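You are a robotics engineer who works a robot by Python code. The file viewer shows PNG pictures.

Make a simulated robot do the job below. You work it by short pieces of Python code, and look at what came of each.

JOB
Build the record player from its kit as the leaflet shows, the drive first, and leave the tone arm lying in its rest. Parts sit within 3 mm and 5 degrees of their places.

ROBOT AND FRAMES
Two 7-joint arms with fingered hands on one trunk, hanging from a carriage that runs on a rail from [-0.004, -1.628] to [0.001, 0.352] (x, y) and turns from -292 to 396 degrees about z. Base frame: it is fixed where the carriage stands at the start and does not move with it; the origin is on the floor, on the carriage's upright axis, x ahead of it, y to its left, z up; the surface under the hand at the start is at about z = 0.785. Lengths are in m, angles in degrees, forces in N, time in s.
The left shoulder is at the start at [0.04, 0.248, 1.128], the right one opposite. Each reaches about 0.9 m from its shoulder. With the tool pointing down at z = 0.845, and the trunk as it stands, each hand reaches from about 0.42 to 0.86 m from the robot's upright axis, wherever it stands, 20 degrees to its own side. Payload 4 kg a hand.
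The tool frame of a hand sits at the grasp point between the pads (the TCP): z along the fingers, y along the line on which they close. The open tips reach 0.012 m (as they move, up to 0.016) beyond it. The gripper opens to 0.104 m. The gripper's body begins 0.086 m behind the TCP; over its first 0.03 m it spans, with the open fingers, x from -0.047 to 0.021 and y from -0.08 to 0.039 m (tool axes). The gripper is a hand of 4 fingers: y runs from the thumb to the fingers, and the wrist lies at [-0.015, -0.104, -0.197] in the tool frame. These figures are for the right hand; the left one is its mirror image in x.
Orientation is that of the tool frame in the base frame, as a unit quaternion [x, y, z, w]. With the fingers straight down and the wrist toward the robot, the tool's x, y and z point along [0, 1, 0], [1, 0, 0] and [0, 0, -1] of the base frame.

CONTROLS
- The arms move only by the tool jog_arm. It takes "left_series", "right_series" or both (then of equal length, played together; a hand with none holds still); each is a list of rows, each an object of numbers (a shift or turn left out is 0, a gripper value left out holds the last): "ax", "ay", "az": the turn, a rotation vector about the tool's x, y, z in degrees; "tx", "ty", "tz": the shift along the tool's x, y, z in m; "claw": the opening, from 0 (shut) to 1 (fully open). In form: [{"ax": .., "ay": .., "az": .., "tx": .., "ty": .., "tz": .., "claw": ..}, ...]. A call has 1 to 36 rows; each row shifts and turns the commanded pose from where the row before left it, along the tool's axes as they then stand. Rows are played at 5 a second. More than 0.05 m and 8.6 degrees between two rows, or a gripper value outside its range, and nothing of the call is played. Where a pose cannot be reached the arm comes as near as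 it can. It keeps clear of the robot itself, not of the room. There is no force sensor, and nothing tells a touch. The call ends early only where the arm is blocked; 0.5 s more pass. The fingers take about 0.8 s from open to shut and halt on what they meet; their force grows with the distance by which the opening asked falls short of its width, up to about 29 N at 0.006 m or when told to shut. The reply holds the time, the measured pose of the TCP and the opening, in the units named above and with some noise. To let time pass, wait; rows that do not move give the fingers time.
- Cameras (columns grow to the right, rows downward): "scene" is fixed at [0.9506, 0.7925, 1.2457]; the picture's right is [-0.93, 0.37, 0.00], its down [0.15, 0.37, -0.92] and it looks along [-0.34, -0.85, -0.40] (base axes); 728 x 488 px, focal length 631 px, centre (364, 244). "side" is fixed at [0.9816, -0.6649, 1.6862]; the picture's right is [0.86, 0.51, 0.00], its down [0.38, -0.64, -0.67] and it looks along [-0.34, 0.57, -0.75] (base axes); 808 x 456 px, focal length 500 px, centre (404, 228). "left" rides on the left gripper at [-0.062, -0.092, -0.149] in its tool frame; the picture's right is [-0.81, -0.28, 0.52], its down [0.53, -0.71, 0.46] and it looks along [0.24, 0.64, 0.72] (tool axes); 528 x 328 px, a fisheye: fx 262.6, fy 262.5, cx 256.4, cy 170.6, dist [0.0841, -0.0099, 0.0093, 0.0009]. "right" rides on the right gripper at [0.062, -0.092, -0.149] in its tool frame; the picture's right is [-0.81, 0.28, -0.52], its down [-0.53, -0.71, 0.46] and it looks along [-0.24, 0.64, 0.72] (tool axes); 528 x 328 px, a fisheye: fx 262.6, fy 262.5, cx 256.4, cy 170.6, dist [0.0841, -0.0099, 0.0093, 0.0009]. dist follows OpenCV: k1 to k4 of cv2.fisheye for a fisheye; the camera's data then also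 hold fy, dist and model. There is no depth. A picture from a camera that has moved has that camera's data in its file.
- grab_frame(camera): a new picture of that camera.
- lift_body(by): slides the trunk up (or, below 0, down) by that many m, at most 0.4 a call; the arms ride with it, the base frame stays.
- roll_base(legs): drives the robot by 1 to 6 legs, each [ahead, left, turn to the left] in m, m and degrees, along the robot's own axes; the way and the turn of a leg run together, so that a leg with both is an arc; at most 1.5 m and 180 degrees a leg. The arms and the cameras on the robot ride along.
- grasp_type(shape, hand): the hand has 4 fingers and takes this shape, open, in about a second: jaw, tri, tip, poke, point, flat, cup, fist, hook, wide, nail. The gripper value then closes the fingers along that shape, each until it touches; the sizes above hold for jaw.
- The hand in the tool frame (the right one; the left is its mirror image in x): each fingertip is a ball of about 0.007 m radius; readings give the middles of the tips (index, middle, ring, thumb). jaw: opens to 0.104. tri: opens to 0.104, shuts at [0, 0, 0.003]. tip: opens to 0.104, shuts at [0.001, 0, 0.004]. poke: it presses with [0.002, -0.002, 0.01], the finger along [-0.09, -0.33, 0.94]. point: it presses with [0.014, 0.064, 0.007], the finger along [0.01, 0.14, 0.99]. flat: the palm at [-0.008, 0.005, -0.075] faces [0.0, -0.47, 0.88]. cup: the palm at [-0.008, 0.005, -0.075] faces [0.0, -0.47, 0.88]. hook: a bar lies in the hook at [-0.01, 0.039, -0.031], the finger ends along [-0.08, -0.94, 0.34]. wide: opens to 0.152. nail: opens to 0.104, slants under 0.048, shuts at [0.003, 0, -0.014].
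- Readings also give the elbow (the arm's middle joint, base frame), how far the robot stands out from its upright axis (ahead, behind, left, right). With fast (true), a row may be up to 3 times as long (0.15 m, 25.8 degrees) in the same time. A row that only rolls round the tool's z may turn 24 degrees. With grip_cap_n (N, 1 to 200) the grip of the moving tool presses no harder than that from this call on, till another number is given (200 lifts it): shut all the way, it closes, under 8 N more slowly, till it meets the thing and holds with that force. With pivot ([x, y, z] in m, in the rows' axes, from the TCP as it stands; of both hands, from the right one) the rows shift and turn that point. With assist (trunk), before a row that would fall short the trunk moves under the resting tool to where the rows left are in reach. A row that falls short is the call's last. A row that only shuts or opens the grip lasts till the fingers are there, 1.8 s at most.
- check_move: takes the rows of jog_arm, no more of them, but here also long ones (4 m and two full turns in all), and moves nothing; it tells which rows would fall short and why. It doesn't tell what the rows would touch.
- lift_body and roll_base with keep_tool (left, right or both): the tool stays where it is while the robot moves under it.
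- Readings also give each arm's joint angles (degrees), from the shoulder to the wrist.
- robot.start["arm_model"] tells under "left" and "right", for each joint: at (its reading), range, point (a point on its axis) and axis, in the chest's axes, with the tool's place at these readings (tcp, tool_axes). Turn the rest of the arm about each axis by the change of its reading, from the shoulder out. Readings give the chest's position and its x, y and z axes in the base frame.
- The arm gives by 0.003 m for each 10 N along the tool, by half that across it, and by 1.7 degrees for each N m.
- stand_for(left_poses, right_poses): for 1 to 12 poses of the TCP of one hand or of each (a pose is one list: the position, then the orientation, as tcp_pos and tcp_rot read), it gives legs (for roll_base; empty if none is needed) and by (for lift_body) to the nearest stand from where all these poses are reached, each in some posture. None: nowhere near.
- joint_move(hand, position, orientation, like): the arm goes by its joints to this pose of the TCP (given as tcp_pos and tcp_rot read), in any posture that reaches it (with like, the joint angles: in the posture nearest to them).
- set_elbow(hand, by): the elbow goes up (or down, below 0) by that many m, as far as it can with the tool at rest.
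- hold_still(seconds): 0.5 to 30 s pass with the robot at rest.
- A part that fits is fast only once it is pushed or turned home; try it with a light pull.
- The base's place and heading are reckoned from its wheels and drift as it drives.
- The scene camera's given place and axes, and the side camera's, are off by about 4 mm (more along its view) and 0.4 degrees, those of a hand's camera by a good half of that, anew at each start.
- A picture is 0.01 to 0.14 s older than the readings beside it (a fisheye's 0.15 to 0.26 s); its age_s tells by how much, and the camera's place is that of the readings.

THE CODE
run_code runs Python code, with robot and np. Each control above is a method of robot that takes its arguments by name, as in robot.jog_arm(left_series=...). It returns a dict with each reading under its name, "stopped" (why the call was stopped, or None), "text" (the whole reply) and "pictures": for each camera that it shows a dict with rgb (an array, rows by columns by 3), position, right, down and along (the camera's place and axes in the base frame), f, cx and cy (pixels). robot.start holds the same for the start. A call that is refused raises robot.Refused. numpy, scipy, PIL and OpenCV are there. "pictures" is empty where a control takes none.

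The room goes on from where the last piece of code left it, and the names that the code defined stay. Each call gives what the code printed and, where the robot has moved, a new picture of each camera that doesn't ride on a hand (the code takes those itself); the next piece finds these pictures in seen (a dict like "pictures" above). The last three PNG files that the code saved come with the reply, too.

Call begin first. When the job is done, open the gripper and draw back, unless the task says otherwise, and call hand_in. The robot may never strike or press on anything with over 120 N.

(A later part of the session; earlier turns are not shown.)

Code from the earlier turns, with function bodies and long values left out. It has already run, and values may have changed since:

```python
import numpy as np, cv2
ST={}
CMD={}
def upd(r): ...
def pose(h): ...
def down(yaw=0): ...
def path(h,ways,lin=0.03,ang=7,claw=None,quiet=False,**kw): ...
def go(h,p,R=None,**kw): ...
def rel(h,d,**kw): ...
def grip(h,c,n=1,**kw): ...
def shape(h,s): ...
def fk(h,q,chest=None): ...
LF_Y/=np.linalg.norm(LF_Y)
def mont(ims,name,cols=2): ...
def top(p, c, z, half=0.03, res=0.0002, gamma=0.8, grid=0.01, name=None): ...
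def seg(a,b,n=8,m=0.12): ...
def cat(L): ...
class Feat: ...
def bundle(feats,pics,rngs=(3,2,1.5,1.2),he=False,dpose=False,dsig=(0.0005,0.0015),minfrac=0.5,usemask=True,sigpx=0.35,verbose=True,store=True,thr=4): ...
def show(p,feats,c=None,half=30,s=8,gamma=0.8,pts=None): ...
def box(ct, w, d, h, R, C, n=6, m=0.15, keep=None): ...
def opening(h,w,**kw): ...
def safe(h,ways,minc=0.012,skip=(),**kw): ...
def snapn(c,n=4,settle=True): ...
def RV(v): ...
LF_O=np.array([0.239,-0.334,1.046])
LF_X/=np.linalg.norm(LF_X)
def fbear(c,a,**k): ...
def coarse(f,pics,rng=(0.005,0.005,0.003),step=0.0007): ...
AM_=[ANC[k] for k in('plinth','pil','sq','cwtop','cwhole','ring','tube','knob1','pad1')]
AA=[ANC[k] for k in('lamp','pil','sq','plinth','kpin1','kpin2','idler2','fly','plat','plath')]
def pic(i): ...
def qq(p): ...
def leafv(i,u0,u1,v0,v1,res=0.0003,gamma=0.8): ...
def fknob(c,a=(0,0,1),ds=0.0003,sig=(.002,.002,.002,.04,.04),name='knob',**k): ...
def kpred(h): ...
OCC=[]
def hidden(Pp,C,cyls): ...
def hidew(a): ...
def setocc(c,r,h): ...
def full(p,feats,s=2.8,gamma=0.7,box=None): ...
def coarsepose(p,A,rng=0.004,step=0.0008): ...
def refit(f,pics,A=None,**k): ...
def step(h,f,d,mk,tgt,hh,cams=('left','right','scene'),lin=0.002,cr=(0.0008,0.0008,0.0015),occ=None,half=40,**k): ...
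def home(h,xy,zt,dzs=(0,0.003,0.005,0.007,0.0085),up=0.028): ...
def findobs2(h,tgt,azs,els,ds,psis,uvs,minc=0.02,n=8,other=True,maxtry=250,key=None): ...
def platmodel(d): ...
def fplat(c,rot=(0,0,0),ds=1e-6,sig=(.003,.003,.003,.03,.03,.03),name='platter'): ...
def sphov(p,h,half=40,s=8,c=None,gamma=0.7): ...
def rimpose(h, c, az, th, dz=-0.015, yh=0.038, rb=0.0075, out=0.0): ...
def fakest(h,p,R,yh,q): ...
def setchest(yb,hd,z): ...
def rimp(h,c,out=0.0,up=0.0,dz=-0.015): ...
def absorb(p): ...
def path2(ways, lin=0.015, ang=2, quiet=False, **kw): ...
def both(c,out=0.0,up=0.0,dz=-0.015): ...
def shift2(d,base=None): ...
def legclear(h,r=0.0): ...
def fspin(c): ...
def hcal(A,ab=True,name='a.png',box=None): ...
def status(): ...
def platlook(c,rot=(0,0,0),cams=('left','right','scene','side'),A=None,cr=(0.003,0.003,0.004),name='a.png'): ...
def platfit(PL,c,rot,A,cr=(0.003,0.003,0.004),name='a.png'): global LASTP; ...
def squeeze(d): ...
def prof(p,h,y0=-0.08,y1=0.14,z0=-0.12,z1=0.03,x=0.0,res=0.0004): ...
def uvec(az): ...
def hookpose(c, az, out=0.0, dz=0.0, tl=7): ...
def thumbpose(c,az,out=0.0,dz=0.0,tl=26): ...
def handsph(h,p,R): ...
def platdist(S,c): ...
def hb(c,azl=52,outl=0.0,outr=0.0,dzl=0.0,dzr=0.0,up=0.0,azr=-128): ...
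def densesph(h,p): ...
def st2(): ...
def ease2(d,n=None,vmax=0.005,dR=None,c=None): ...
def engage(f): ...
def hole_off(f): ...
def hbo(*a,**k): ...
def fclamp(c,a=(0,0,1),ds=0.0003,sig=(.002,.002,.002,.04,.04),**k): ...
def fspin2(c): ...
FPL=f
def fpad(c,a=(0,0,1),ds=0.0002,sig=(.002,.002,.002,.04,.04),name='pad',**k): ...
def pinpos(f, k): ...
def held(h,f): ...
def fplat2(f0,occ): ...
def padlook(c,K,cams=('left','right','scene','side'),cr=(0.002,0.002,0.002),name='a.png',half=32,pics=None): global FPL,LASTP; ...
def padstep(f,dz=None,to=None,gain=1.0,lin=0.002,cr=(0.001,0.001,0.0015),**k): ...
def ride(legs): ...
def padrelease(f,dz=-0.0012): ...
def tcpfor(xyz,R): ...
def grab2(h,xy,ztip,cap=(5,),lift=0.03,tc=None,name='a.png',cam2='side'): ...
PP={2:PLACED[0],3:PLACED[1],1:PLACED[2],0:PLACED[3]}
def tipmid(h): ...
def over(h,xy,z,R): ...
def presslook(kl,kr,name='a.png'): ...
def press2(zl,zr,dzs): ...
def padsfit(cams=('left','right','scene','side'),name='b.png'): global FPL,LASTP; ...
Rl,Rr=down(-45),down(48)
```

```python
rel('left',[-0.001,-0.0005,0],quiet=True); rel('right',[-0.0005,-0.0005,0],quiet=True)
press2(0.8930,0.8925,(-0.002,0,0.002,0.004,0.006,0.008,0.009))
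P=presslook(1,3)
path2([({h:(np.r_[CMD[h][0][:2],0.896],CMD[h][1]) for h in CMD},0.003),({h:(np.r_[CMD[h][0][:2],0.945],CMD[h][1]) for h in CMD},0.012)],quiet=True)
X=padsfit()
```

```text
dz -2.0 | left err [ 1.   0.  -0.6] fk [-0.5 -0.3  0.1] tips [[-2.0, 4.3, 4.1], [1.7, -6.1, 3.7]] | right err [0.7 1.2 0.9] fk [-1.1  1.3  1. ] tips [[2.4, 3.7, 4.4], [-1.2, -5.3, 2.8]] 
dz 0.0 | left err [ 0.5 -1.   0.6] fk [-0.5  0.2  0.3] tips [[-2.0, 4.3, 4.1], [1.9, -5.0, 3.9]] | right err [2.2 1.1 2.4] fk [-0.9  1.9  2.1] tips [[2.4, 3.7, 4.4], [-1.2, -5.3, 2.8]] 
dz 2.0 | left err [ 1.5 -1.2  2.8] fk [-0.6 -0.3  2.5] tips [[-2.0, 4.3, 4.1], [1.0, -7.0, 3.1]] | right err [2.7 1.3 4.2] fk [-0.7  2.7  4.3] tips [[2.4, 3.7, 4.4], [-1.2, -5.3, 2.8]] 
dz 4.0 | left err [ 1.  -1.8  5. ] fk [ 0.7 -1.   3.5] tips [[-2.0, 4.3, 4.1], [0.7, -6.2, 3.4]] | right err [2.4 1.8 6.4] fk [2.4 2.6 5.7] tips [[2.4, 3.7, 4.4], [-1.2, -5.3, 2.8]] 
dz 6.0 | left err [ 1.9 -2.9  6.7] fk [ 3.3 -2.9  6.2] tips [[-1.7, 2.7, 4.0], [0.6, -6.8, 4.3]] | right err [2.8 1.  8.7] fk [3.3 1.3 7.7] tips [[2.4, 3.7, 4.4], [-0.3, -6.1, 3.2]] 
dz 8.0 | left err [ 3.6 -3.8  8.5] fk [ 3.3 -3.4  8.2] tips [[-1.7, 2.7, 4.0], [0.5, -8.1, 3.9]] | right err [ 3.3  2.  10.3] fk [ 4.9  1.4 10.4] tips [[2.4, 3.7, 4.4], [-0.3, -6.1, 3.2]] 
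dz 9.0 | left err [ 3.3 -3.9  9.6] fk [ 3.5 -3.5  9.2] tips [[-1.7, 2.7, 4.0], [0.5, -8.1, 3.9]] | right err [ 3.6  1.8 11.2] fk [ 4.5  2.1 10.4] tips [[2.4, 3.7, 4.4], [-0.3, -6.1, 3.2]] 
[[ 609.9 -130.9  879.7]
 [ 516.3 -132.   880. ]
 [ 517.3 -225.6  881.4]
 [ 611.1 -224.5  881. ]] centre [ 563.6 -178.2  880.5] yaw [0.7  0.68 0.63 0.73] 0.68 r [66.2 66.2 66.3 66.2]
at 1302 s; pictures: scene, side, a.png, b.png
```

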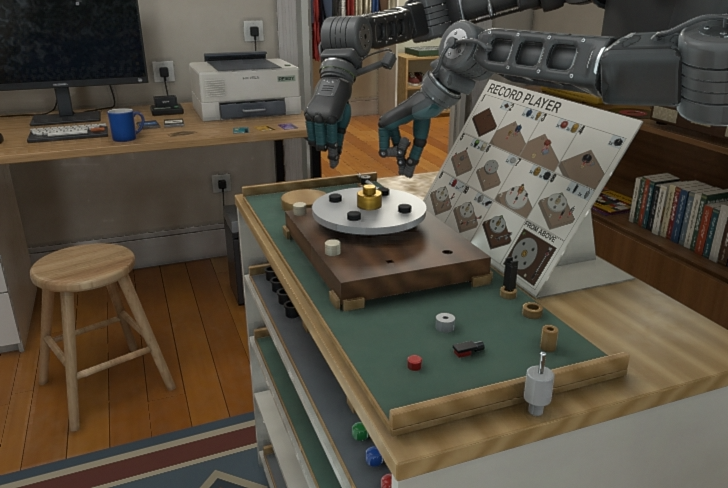

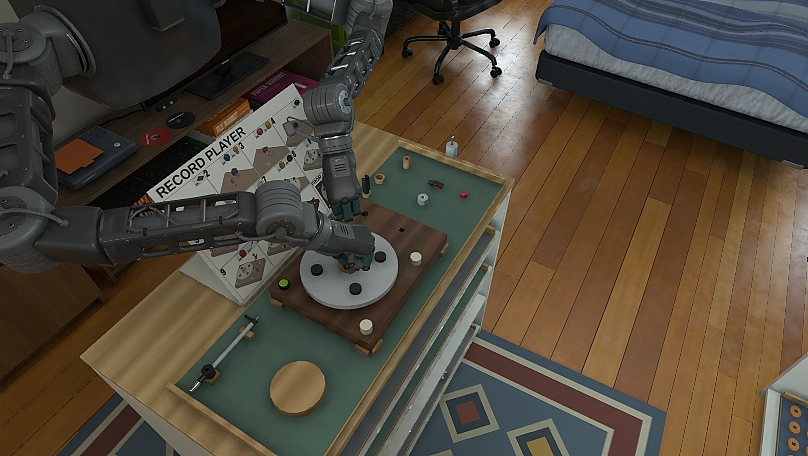

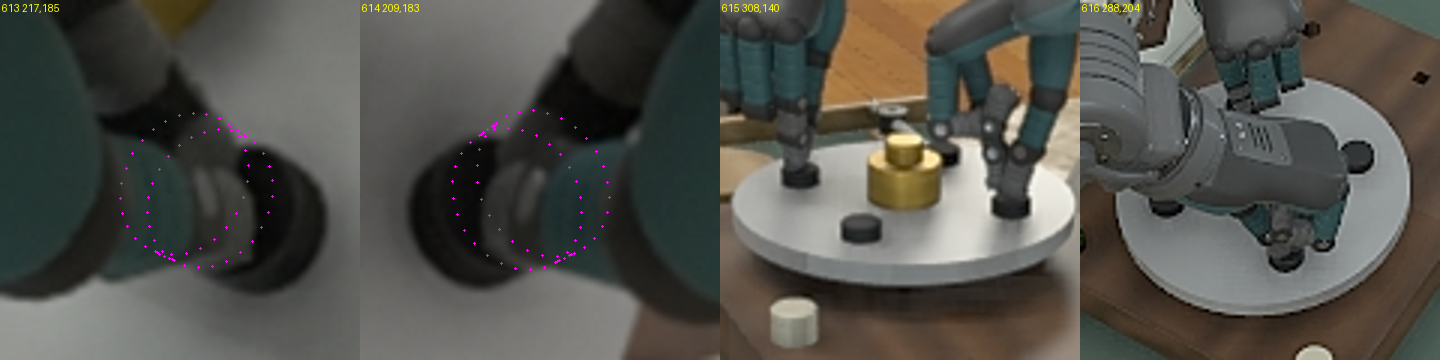

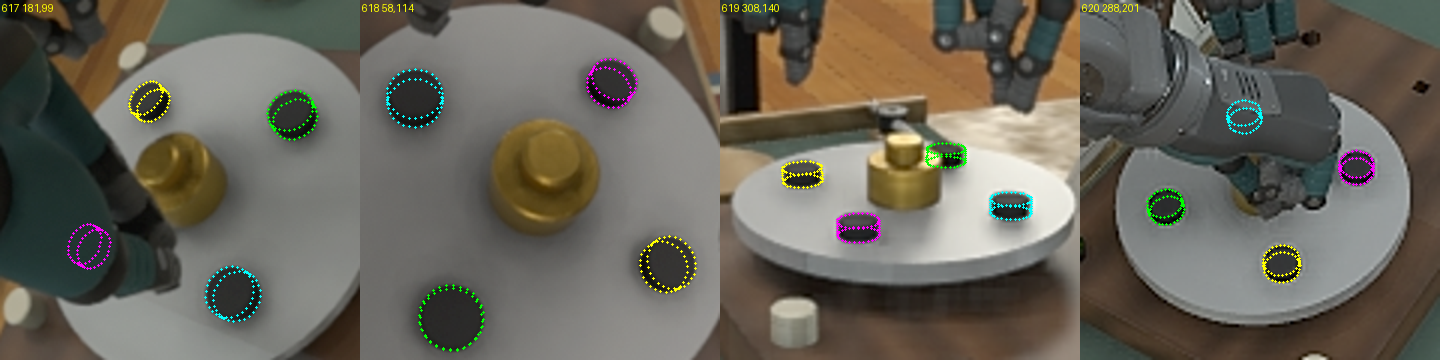

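```python
safe('right',[([0.60,-0.30,0.96],down(48))],minc=0.01,lin=0.02)
safe('left',[([0.53,-0.08,0.955],None),([0.61,-0.10,0.955],None)],minc=0.01,lin=0.02)
shape('left','nail'); opening('left',0.06); opening('left',0.04); opening('left',0.034)
Rl=CMD['left'][1]
safe('left',[(tcpfor(np.r_[PP[0],0.95],Rl),Rl),(tcpfor(np.r_[PP[0],0.895],Rl),Rl,0.008)],minc=0.002,skip=('padK0',),lin=0.02)
K=0; PLACED=[PP[1],PP[2],PP[3]]
f=padlook(np.r_[PP[0],0.8800],0,half=40)
```

```text
path right ikerr 0.0000 [ 66.  54. -72.  93.  85. -53. -14.] padK3 54, clampA 56, platter 64, other 71
right p [ 0.6011 -0.298   0.961 ] err mm [1.1 2.  1. ] rot [0.1 0.2 0.3] w 0.0001 elb [0.2437, -0.5741, 1.1729] J [67.4, 53.7, -73.2, 92.3, 85.4, -52.7, -14.4] chz 1.2476
path left ikerr 0.0000 [ 74.  23. -82.  83.  65. -53.  17.] clampA 47, padK1 53, padK0 63, platter 63
left p [ 0.6132 -0.0983  0.9559] err mm [3.2 1.7 0.9] rot [-0.1  0.1  0.2] w 0.0 elb [0.3399, 0.2682, 1.1661] J [74.6, 23.3, -83.3, 82.4, 66.0, -52.7, 16.9] chz 1.2464
left nail 0.095 [[-0.0002, 0.0545, 0.0028], [0.0077, -0.0046, -0.0466], [0.025, -0.0069, -0.0543], [0.0003, -0.0577, 0.0026]] None
left width 0.0611 tips [[-0.0006, 0.0377, -0.0043], [0.0077, -0.0046, -0.0466], [0.025, -0.0069, -0.0543], [-0.0009, -0.0383, -0.0051]] None
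left width 0.0413 tips [[-0.0007, 0.027, -0.0139], [0.0077, -0.0046, -0.0466], [0.025, -0.0069, -0.0543], [-0.0007, -0.0293, -0.0143]] None
left width 0.0339 tips [[-0.0018, 0.0247, -0.0127], [0.0087, -0.0044, -0.0467], [0.025, -0.0069, -0.0543], [-0.0019, -0.025, -0.0155]] None
path left ikerr 0.0000 [ 69.  17. -87.  75.  61. -46.  18.] platter 14, clampA 40, padK1 47, plinth 47
left p [ 0.6133 -0.1296  0.8797] err mm [ 1.5  0.1 -0.8] rot [-0.1 -0.   0.2] w 0.0339 elb [0.338, 0.2326, 1.1305] J [68.4, 16.8, -85.4, 73.9, 60.3, -46.7, 17.2] chz 1.2464
platter [ 563.67 -178.19  871.59] [-0.94  0.25 -0.7 ] pad [ 609.86 -131.18  879.91] [0.055 0.012 0.998] n [38, 51]
  bottom-pin [-1.65  0.62 -4.  ] top-pin [-1.2   0.72] [('left', [0.6, 0.9, -0.7]), ('right', [0.7, 0.5, 0.5])]
at 1316 s; pictures: scene, side, a.png
```

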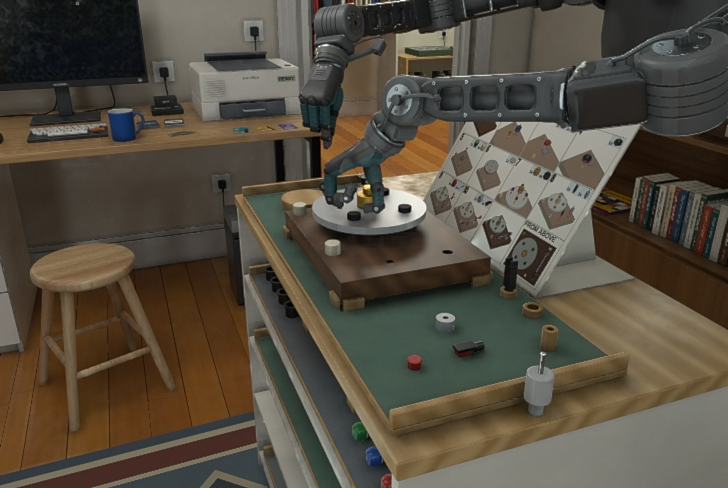

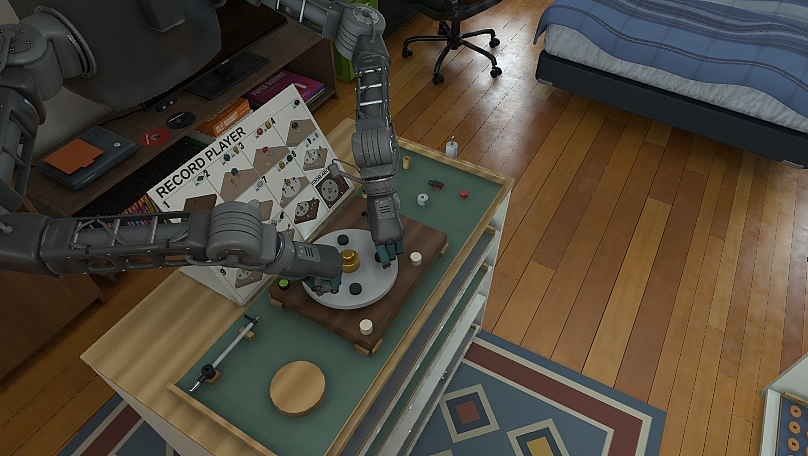

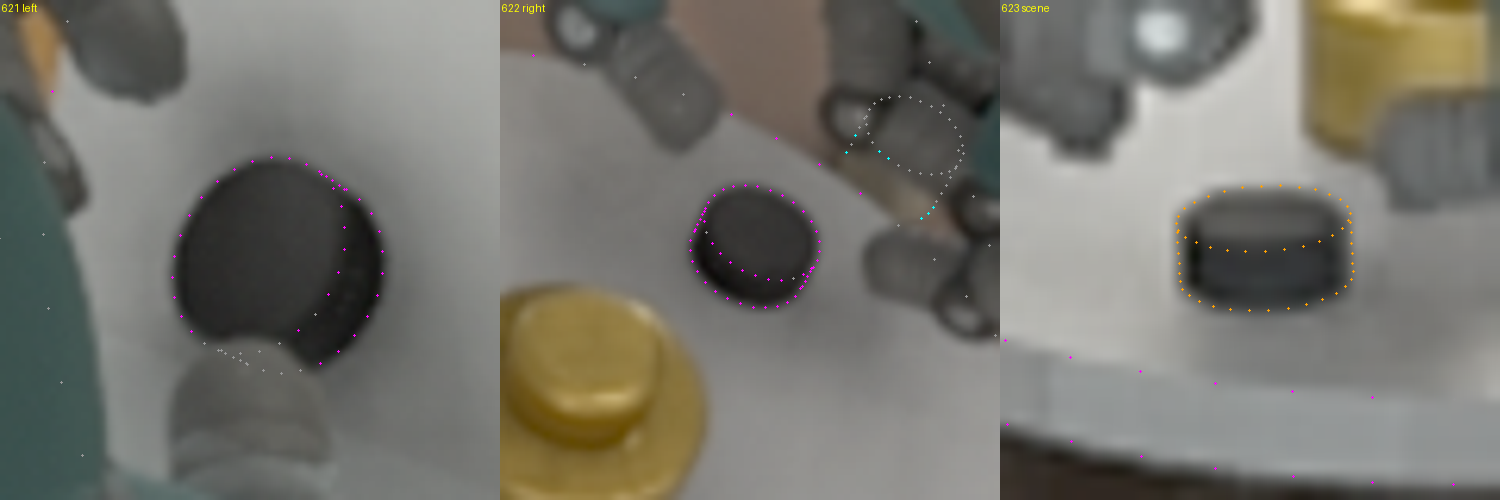

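```python
absorb(LASTP[0]); Rl=CMD['left'][1]
tpp=tcpfor([0.6099,-0.1311,0.8787],Rl)
path('left',[(np.r_[tpp[:2],CMD['left'][0][2]],None),(tpp,None,0.003)])
grip('left',0,n=4,grip_cap_n=2.5)
IM=[]
for dz in (0,0.002,0.004,0.006):
    go('left',tpp+[0,0,dz],lin=0.001,quiet=True); ps=snapn('scene',3); pl=snapn('left',2,settle=False)
    print(dz,np.round((pose('left')[0]-CMD['left'][0])*1000,1),ST['left_width'])
    IM+= [(show(ps,[f],c=f.x[:3],half=30,s=6),show(pl,[f],c=f.x[:3],half=40,s=4.5))]
mont([i[0] for i in IM]+[i[1] for i in IM],'a.png',4)
```

```text
left p [ 0.6126 -0.1301  0.8656] err mm [ 0.8 -0.2  1.4] rot [-0.1 -0.1 -0. ] w 0.0339 elb [0.334, 0.2283, 1.1297] J [67.7, 16.0, -86.8, 72.0, 60.1, -44.6, 17.0] chz 1.2508
left width 0.0189 tips [[-0.0027, 0.0163, -0.0127], [0.0092, -0.0043, -0.051], [0.0249, -0.0053, -0.0601], [-0.0019, -0.0183, -0.0153]] None
0 [ 0.8 -0.1  1. ] 0.0189
0.002 [ 1.5 -0.8 -0.2] 0.0189
0.004 [-0.1 -0.9 -0.8] 0.0188
0.006 [ 0.5 -1.3 -1.1] 0.0187
at 1322 s; pictures: scene, side, a.png
```

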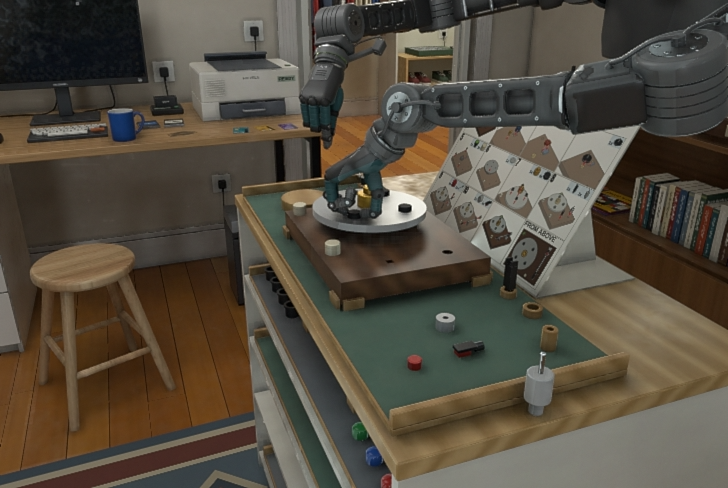

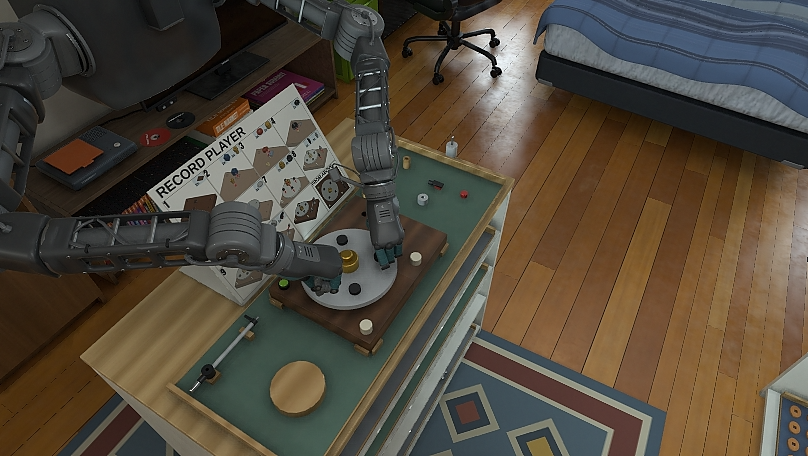

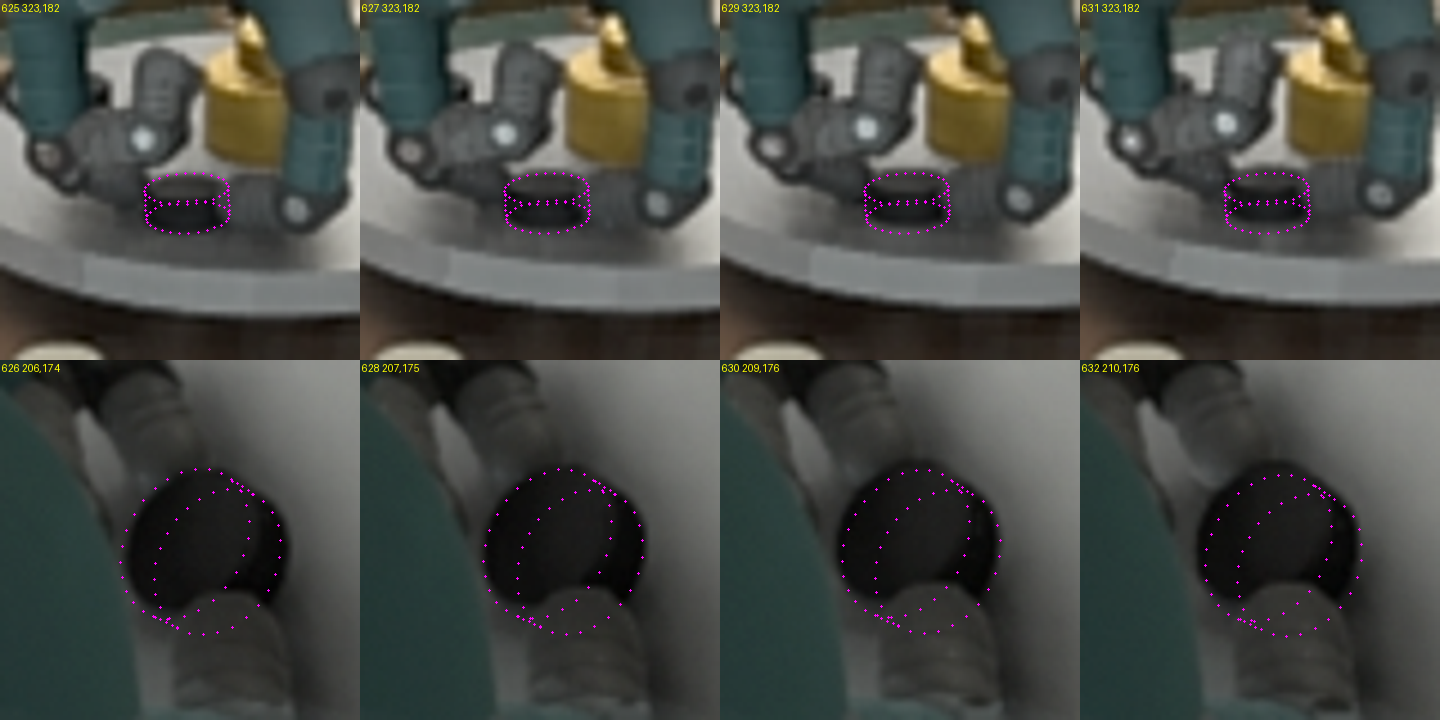

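```python
go('left',tpp+[0,0,0.0018],lin=0.001,quiet=True)
opening('left',0.024); opening('left',0.033)
rel('left',[0,0,0.015],lin=0.004,quiet=True); rel('left',[0,0.02,0.06],lin=0.015)
X=padsfit()
n=np.linalg.lstsq(np.c_[X[:,:2]-X[:,:2].mean(0),np.ones(4)],X[:,2],rcond=None)[0]; print(np.degrees(n[:2]),n[2])
```

```text
left width 0.0243 tips [[-0.0023, 0.02, -0.0136], [0.0092, -0.0036, -0.0469], [0.0252, -0.0072, -0.0561], [-0.0029, -0.0207, -0.0152]] None
left width 0.0334 tips [[-0.0031, 0.0242, -0.014], [0.0092, -0.0036, -0.0469], [0.0247, -0.0068, -0.0553], [-0.0027, -0.0242, -0.0148]] None
left p [ 0.6129 -0.1105  0.9412] err mm [ 1.1 -0.6  0.2] rot [-0.1 -0.1 -0. ] w 0.033 elb [0.3395, 0.2594, 1.1586] J [72.4, 21.4, -82.6, 80.7, 63.4, -52.2, 17.2] chz 1.2508
[[ 609.8 -131.4  880.5]
 [ 516.3 -132.2  880.3]
 [ 517.3 -225.7  880.8]
 [ 610.8 -224.7  880.8]] centre [ 563.6 -178.5  880.6] yaw [0.48 0.57 0.56 0.61] 0.56 r [66.  66.2 66.1 66.1]
[ 0.0702 -0.2641] 0.8806033936509056
at 1329 s; pictures: scene, side, b.png
```

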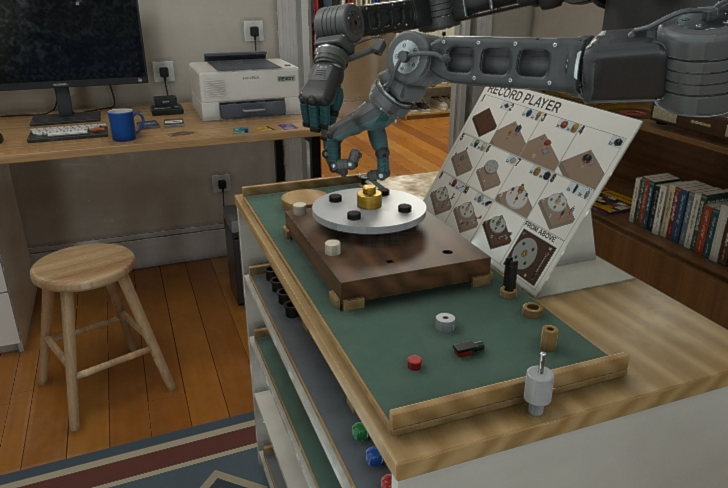

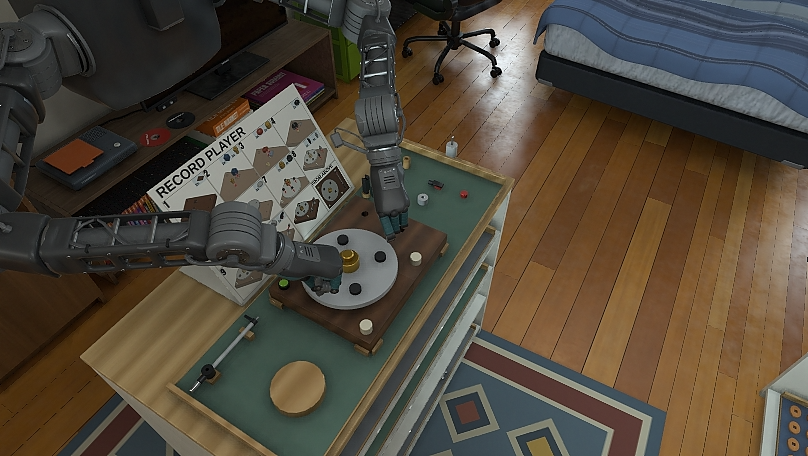

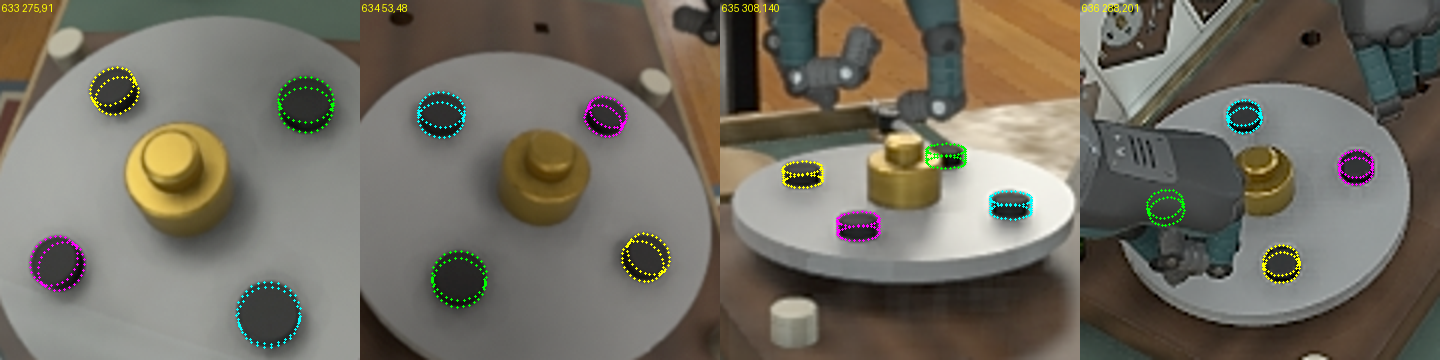

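```python
print(LF_O,LF_X,LF_Y)
ims=[leafv(i,0,0.43,0,0.31,res=0.0006) for i in (12,16,17,116)]
mont(ims,'a.png',2)
```

```text
[ 0.239 -0.334  1.046] [0.004 1.    0.   ] [ 0.4997  0.     -0.8662]
at 1329 s; pictures: a.png
```

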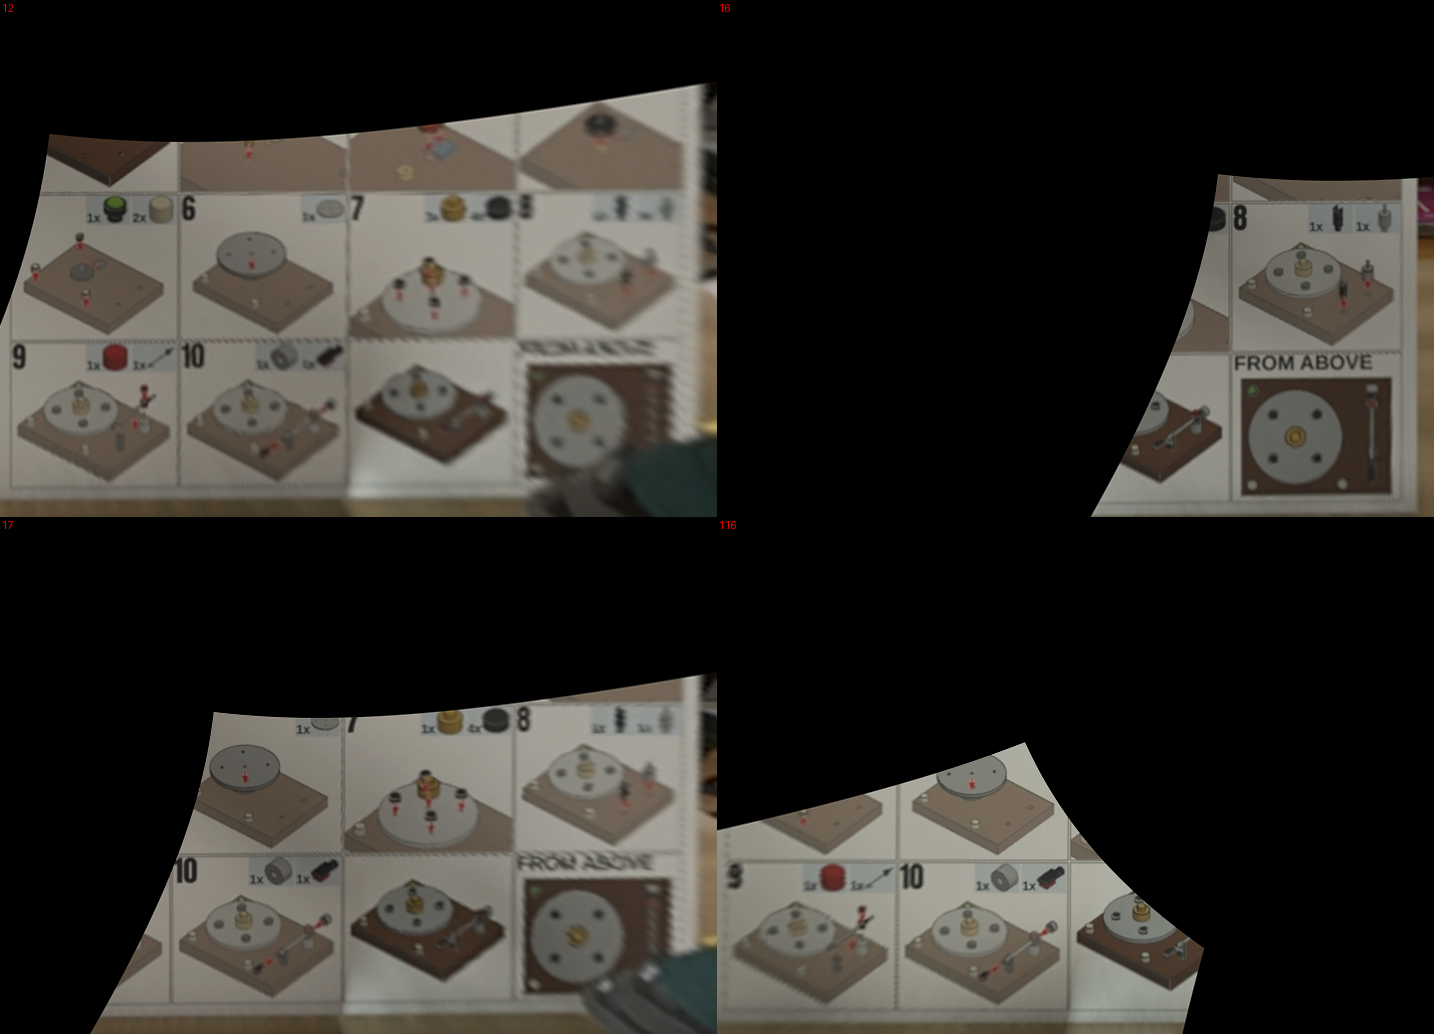

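```python
mont([leafv(16,0.308,0.412,0.12,0.212,res=0.00019),leafv(16,0.308,0.412,0.21,0.302,res=0.00019),leafv(17,0.208,0.312,0.205,0.297,res=0.00019),
      leafv(12,0.004,0.108,0.203,0.295,res=0.00019),leafv(116,0.108,0.212,0.207,0.299,res=0.00019),leafv(16,0.228,0.332,0.21,0.302,res=0.00019)],'a.png',3)
```

```text
at 1329 s; pictures: a.png
```

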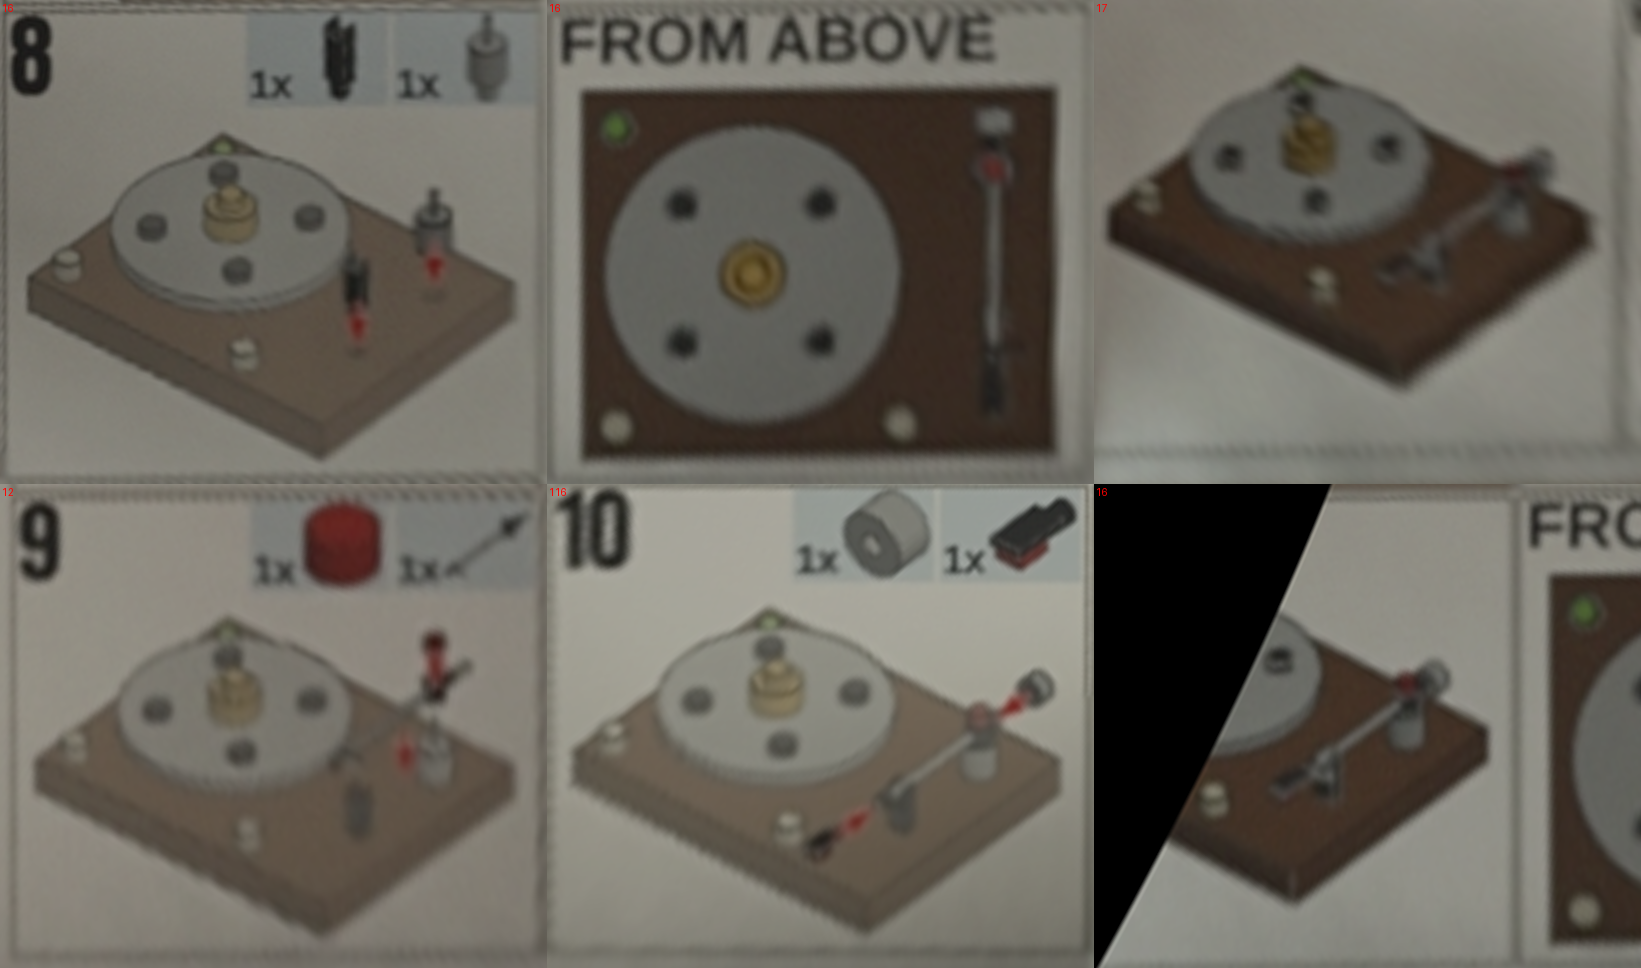

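```python
safe('left',[([0.58,0.05,0.96],down(-45))],minc=0.02,lin=0.025)
shape('left','tri'); opening('left',0.06); opening('left',0.04)
RP=[]
for (p_,yaw) in (([0.47,0.10,0.90],-60),([0.44,0.085,0.90],-100)):
    safe('left',[(p_,down(yaw))],minc=0.015,lin=0.02,ang=5); RP.append(snapn('left',4))
ps=snapn('scene',4); pd=snapn('side',4)
c=[0.435,0.079,0.83]
mont([show(p,[],c=c,half=60,s=4,gamma=0.55) for p in RP]+[show(ps,[],c=c,half=30,s=8,gamma=0.55)],'a.png',3)
```

```text
path left ikerr 0.0000 [ 71.  47. -80.  99.  73. -51.   7.] padK0 71, platter 78, clampA 82, knobA 100
left p [0.5805 0.0493 0.9593] err mm [ 0.5 -0.7 -0.7] rot [-0.1 -0.   0. ] w 0.033 elb [0.269, 0.3858, 1.1753] J [71.5, 47.5, -80.4, 98.8, 72.8, -50.8, 7.2] chz 1.2473
left tri 0.0962 [[-0.0085, 0.0583, 0.0027], [0.0094, 0.0556, 0.0038], [0.0247, -0.0068, -0.0553], [-0.0007, -0.0589, 0.0021]] None
left width 0.0621 tips [[-0.0091, 0.0383, 0.0049], [0.0092, 0.0371, 0.0039], [0.0248, -0.0072, -0.0557], [0.0, -0.0376, 0.0029]] None
left width 0.0404 tips [[-0.0081, 0.0281, 0.0041], [0.0088, 0.0272, 0.0039], [0.0253, -0.0066, -0.0556], [0.0003, -0.0274, 0.0034]] None
path left ikerr 0.0000 [ 63.  64. -83. 114.  80. -43. -13.] rest 41, plinth 66, ring 83, mat 93
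left p [0.4711 0.0998 0.9002] err mm [ 1.1 -0.2  0.2] rot [ 0.3 -0.1  0.1] w 0.0404 elb [0.1907, 0.4437, 1.1745] J [63.7, 63.8, -83.8, 113.8, 80.0, -42.6, -13.1] chz 1.2477
path left ikerr 0.0000 [ 63.  57. -81. 105. 105. -60. -63.] rest 32, plinth 58, leaf 78, ring 83
left p [0.4396 0.0846 0.8997] err mm [-0.4 -0.4 -0.3] rot [-0.1  0.2 -0.2] w 0.0404 elb [0.2208, 0.4255, 1.1628] J [64.1, 57.2, -81.7, 105.3, 106.1, -60.2, -63.3] chz 1.247
at 1340 s; pictures: scene, side, a.png
```

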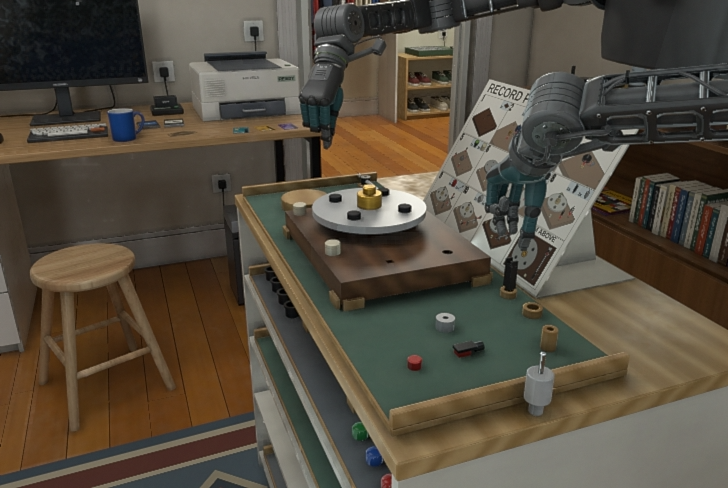

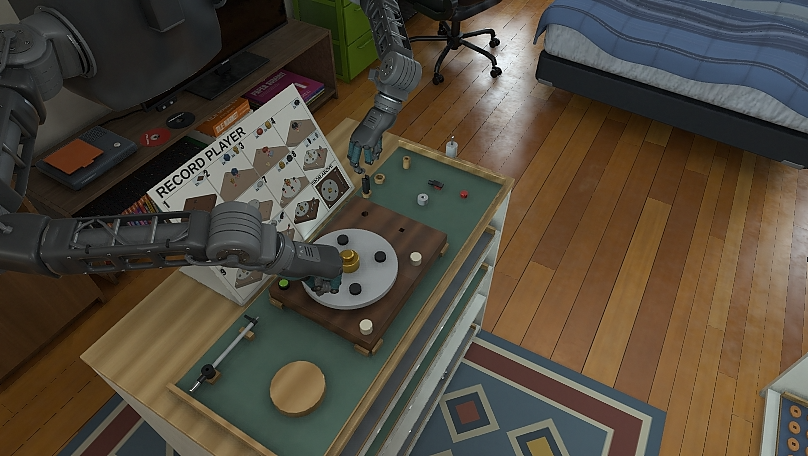

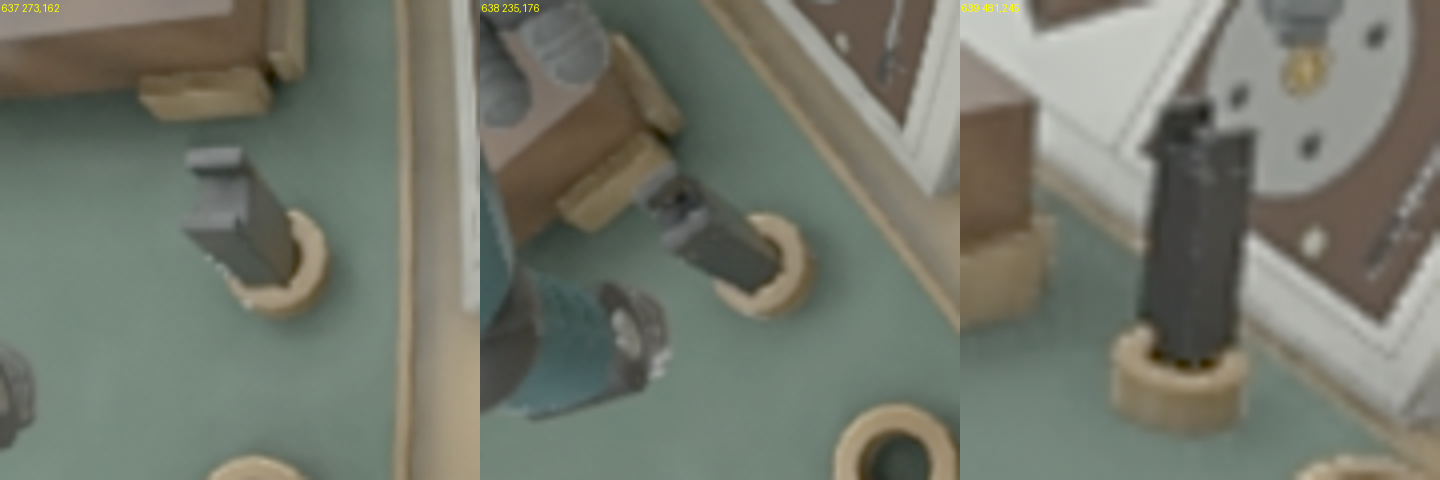

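```python
c=[0.435,0.079,0.84]
mont([show(p,[],c=c,half=32,s=9,gamma=0.5) for p in RP]+[show(ps,[],c=[0.435,0.079,0.83],half=24,s=12,gamma=0.45)]+[top(p,[0.435,0.079],0.857,half=0.02,res=0.00007,gamma=0.5,grid=0.005) for p in RP],'a.png',3)
```

```text
at 1340 s; pictures: a.png
```

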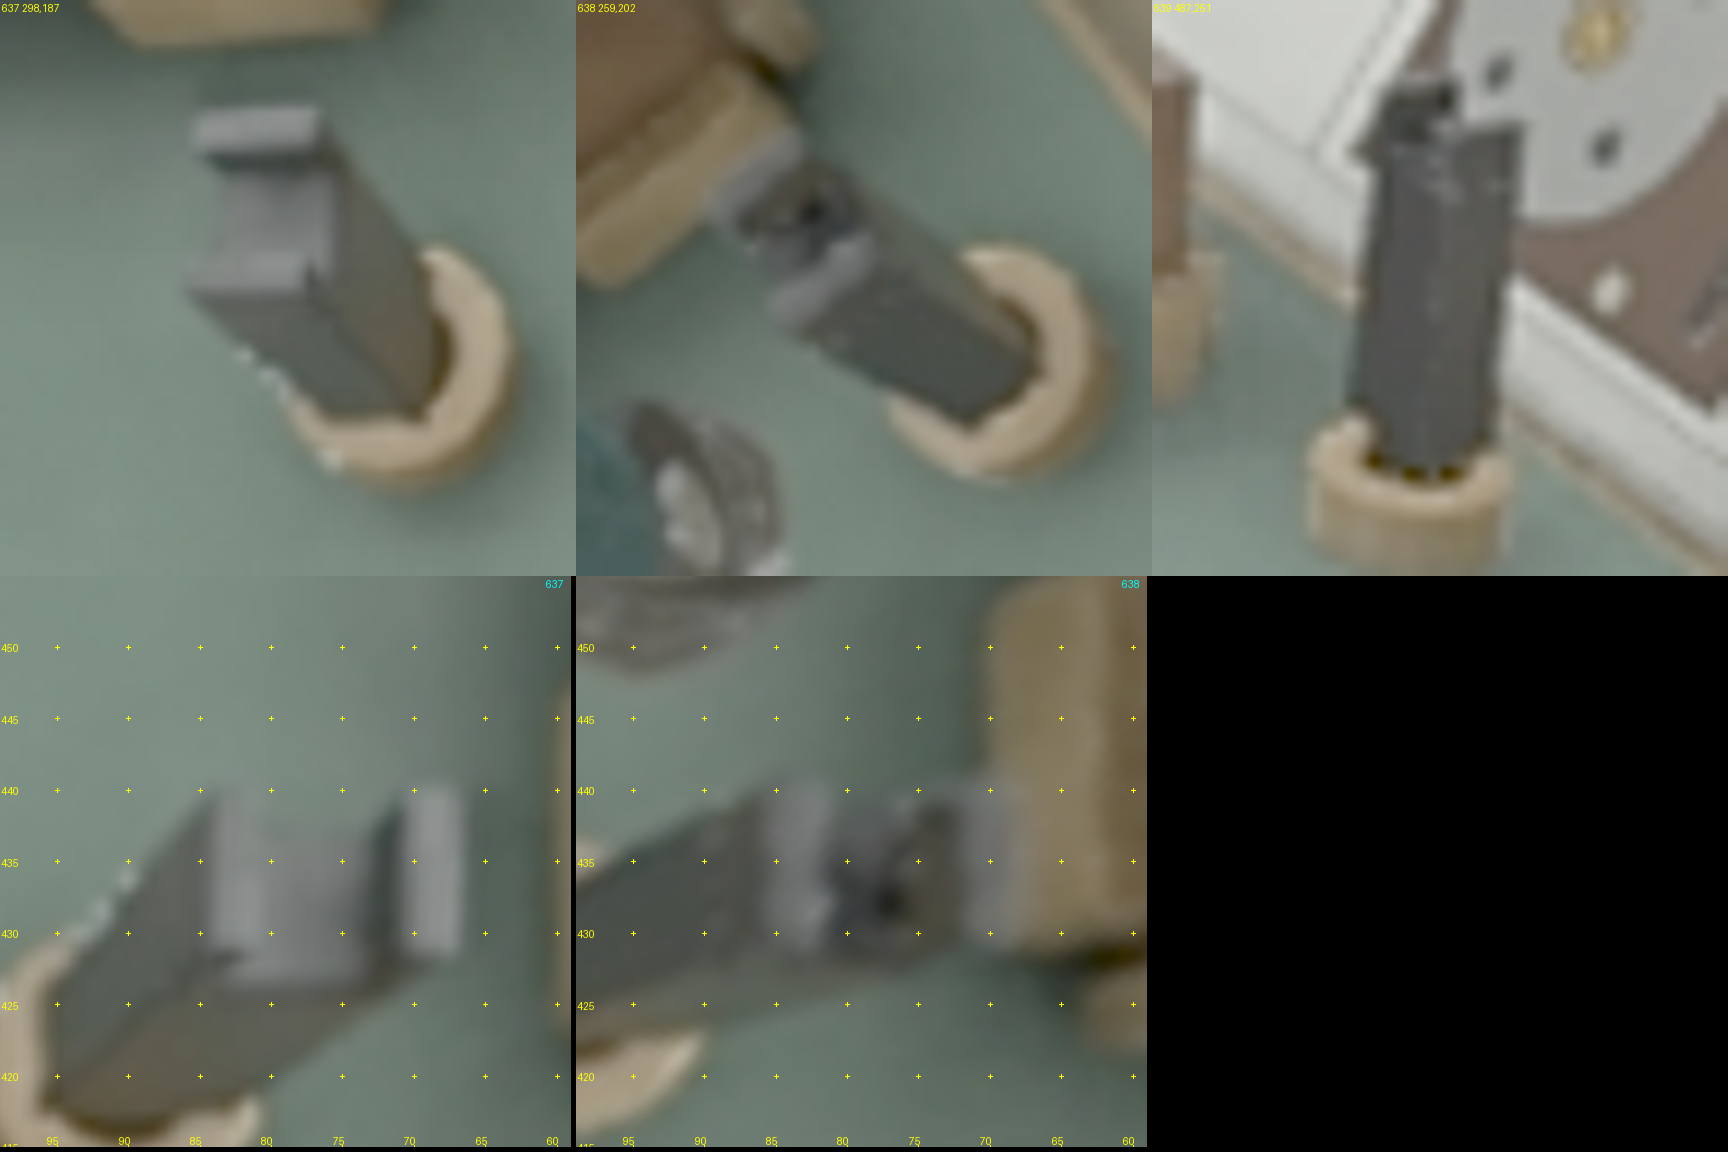

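```python
RD=[0.012,0.018,0.049,0.004,0.008,0.010,0.010]  # w(x), d(y), height shoulder->top, prong thickness, fork depth, peg side, peg length
def restmodel(d,Cl,peg=False):
    # origin: centre of the prong tops
    w,dd,H,t,fd=d[:5]; L=[]; hx,hy=w/2,dd/2
    vx={s:s*Cl[0]>hx for s in(1,-1)}; vy={s:s*Cl[1]>hy for s in(1,-1)}
    for sx in(1,-1):
        for sy in(1,-1):
            if vx[sx] or vy[sy]: L.append(seg(np.array([sx*hx,sy*hy,0]),np.array([sx*hx,sy*hy,-H]),12,0.06))
        if vx[sx]:
            L.append(seg(np.array([sx*hx,-hy,-H]),np.array([sx*hx,hy,-H]),5,0.15))
            L.append(seg(np.array([sx*hx,-hy+t,-fd]),np.array([sx*hx,hy-t,-fd]),3,0.25))
            for sy in(1,-1): L.append(seg(np.array([sx*hx,sy*(hy-t),0]),np.array([sx*hx,sy*(hy-t),-fd]),2,0.25))
    for sy in(1,-1):
        if vy[sy]: L.append(seg(np.array([-hx,sy*hy,-H]),np.array([hx,sy*hy,-H]),4,0.15))
        if Cl[2]>0:
            for yy in(hy,hy-t): L.append(seg(np.array([-hx,sy*yy,0]),np.array([hx,sy*yy,0]),4,0.2))
            for sx in(1,-1): L.append(seg(np.array([sx*hx,sy*hy,0]),np.array([sx*hx,sy*(hy-t),0]),1,0.5))
    return cat(L)
def frest(c,R0=np.eye(3),ds=1e-6,sig=(.003,.003,.003,.04,.04,.06),peg=False,name='rest'):
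    c=np.array(c,float); st={}
    def fn(x,C):
        R=RV(x[3:6])@R0; Cl=R0.T@(C-c); Pl,Tl=restmodel(x[6:],Cl)
        if peg:
            s,l=x[11],x[12]; Pp,Tp=box([0,0,-x[8]],s,s,l,np.eye(3),Cl,n=4)
            # keep what the shoulder does not hide
            t=(-x[8]-Pp[:,2])/(Cl[2]-Pp[:,2]); Q=Pp+t[:,None]*(Cl-Pp); hid=(abs(Q[:,0])<x[6]/2+0.0007)&(abs(Q[:,1])<x[7]/2+0.0007)
            Tp=Tp*(~hid)[:,None]; Pl=np.r_[Pl,Pp]; Tl=np.r_[Tl,Tp]
        return x[:3]+Pl@R.T,Tl@R.T
    f=Feat(name,np.r_[c,0,0,0,RD],fn,sig=np.r_[sig,np.ones(7)*ds]); f.R0=R0; return f
OCC[:]=[]
fr=frest([0.4345,0.0757,0.857],ds=0.001)
refit(fr,RP+[ps,pd],A=AM_,cr=(0.002,0.002,0.003),half=40,c=[0.435,0.076,0.835],gamma=0.5)
print(np.round(fr.x[6:]*1000,2))
```

```text
coarse [ 0.7  0.  -2.1]
rest [435.68  76.33 854.92] rot [-0.95  0.18  0.22] n [62, 69, 62, 65]
dpose [('left', [0.7, 1.2, -1.3, -2.5, -1.2, -2.4]), ('left', [0.3, 0.1, -1.1, -1.7, 0.1, 0.4])]
[11.44 16.33 49.06  3.2   8.24 10.   10.  ]
at 1340 s; pictures: a.png
```

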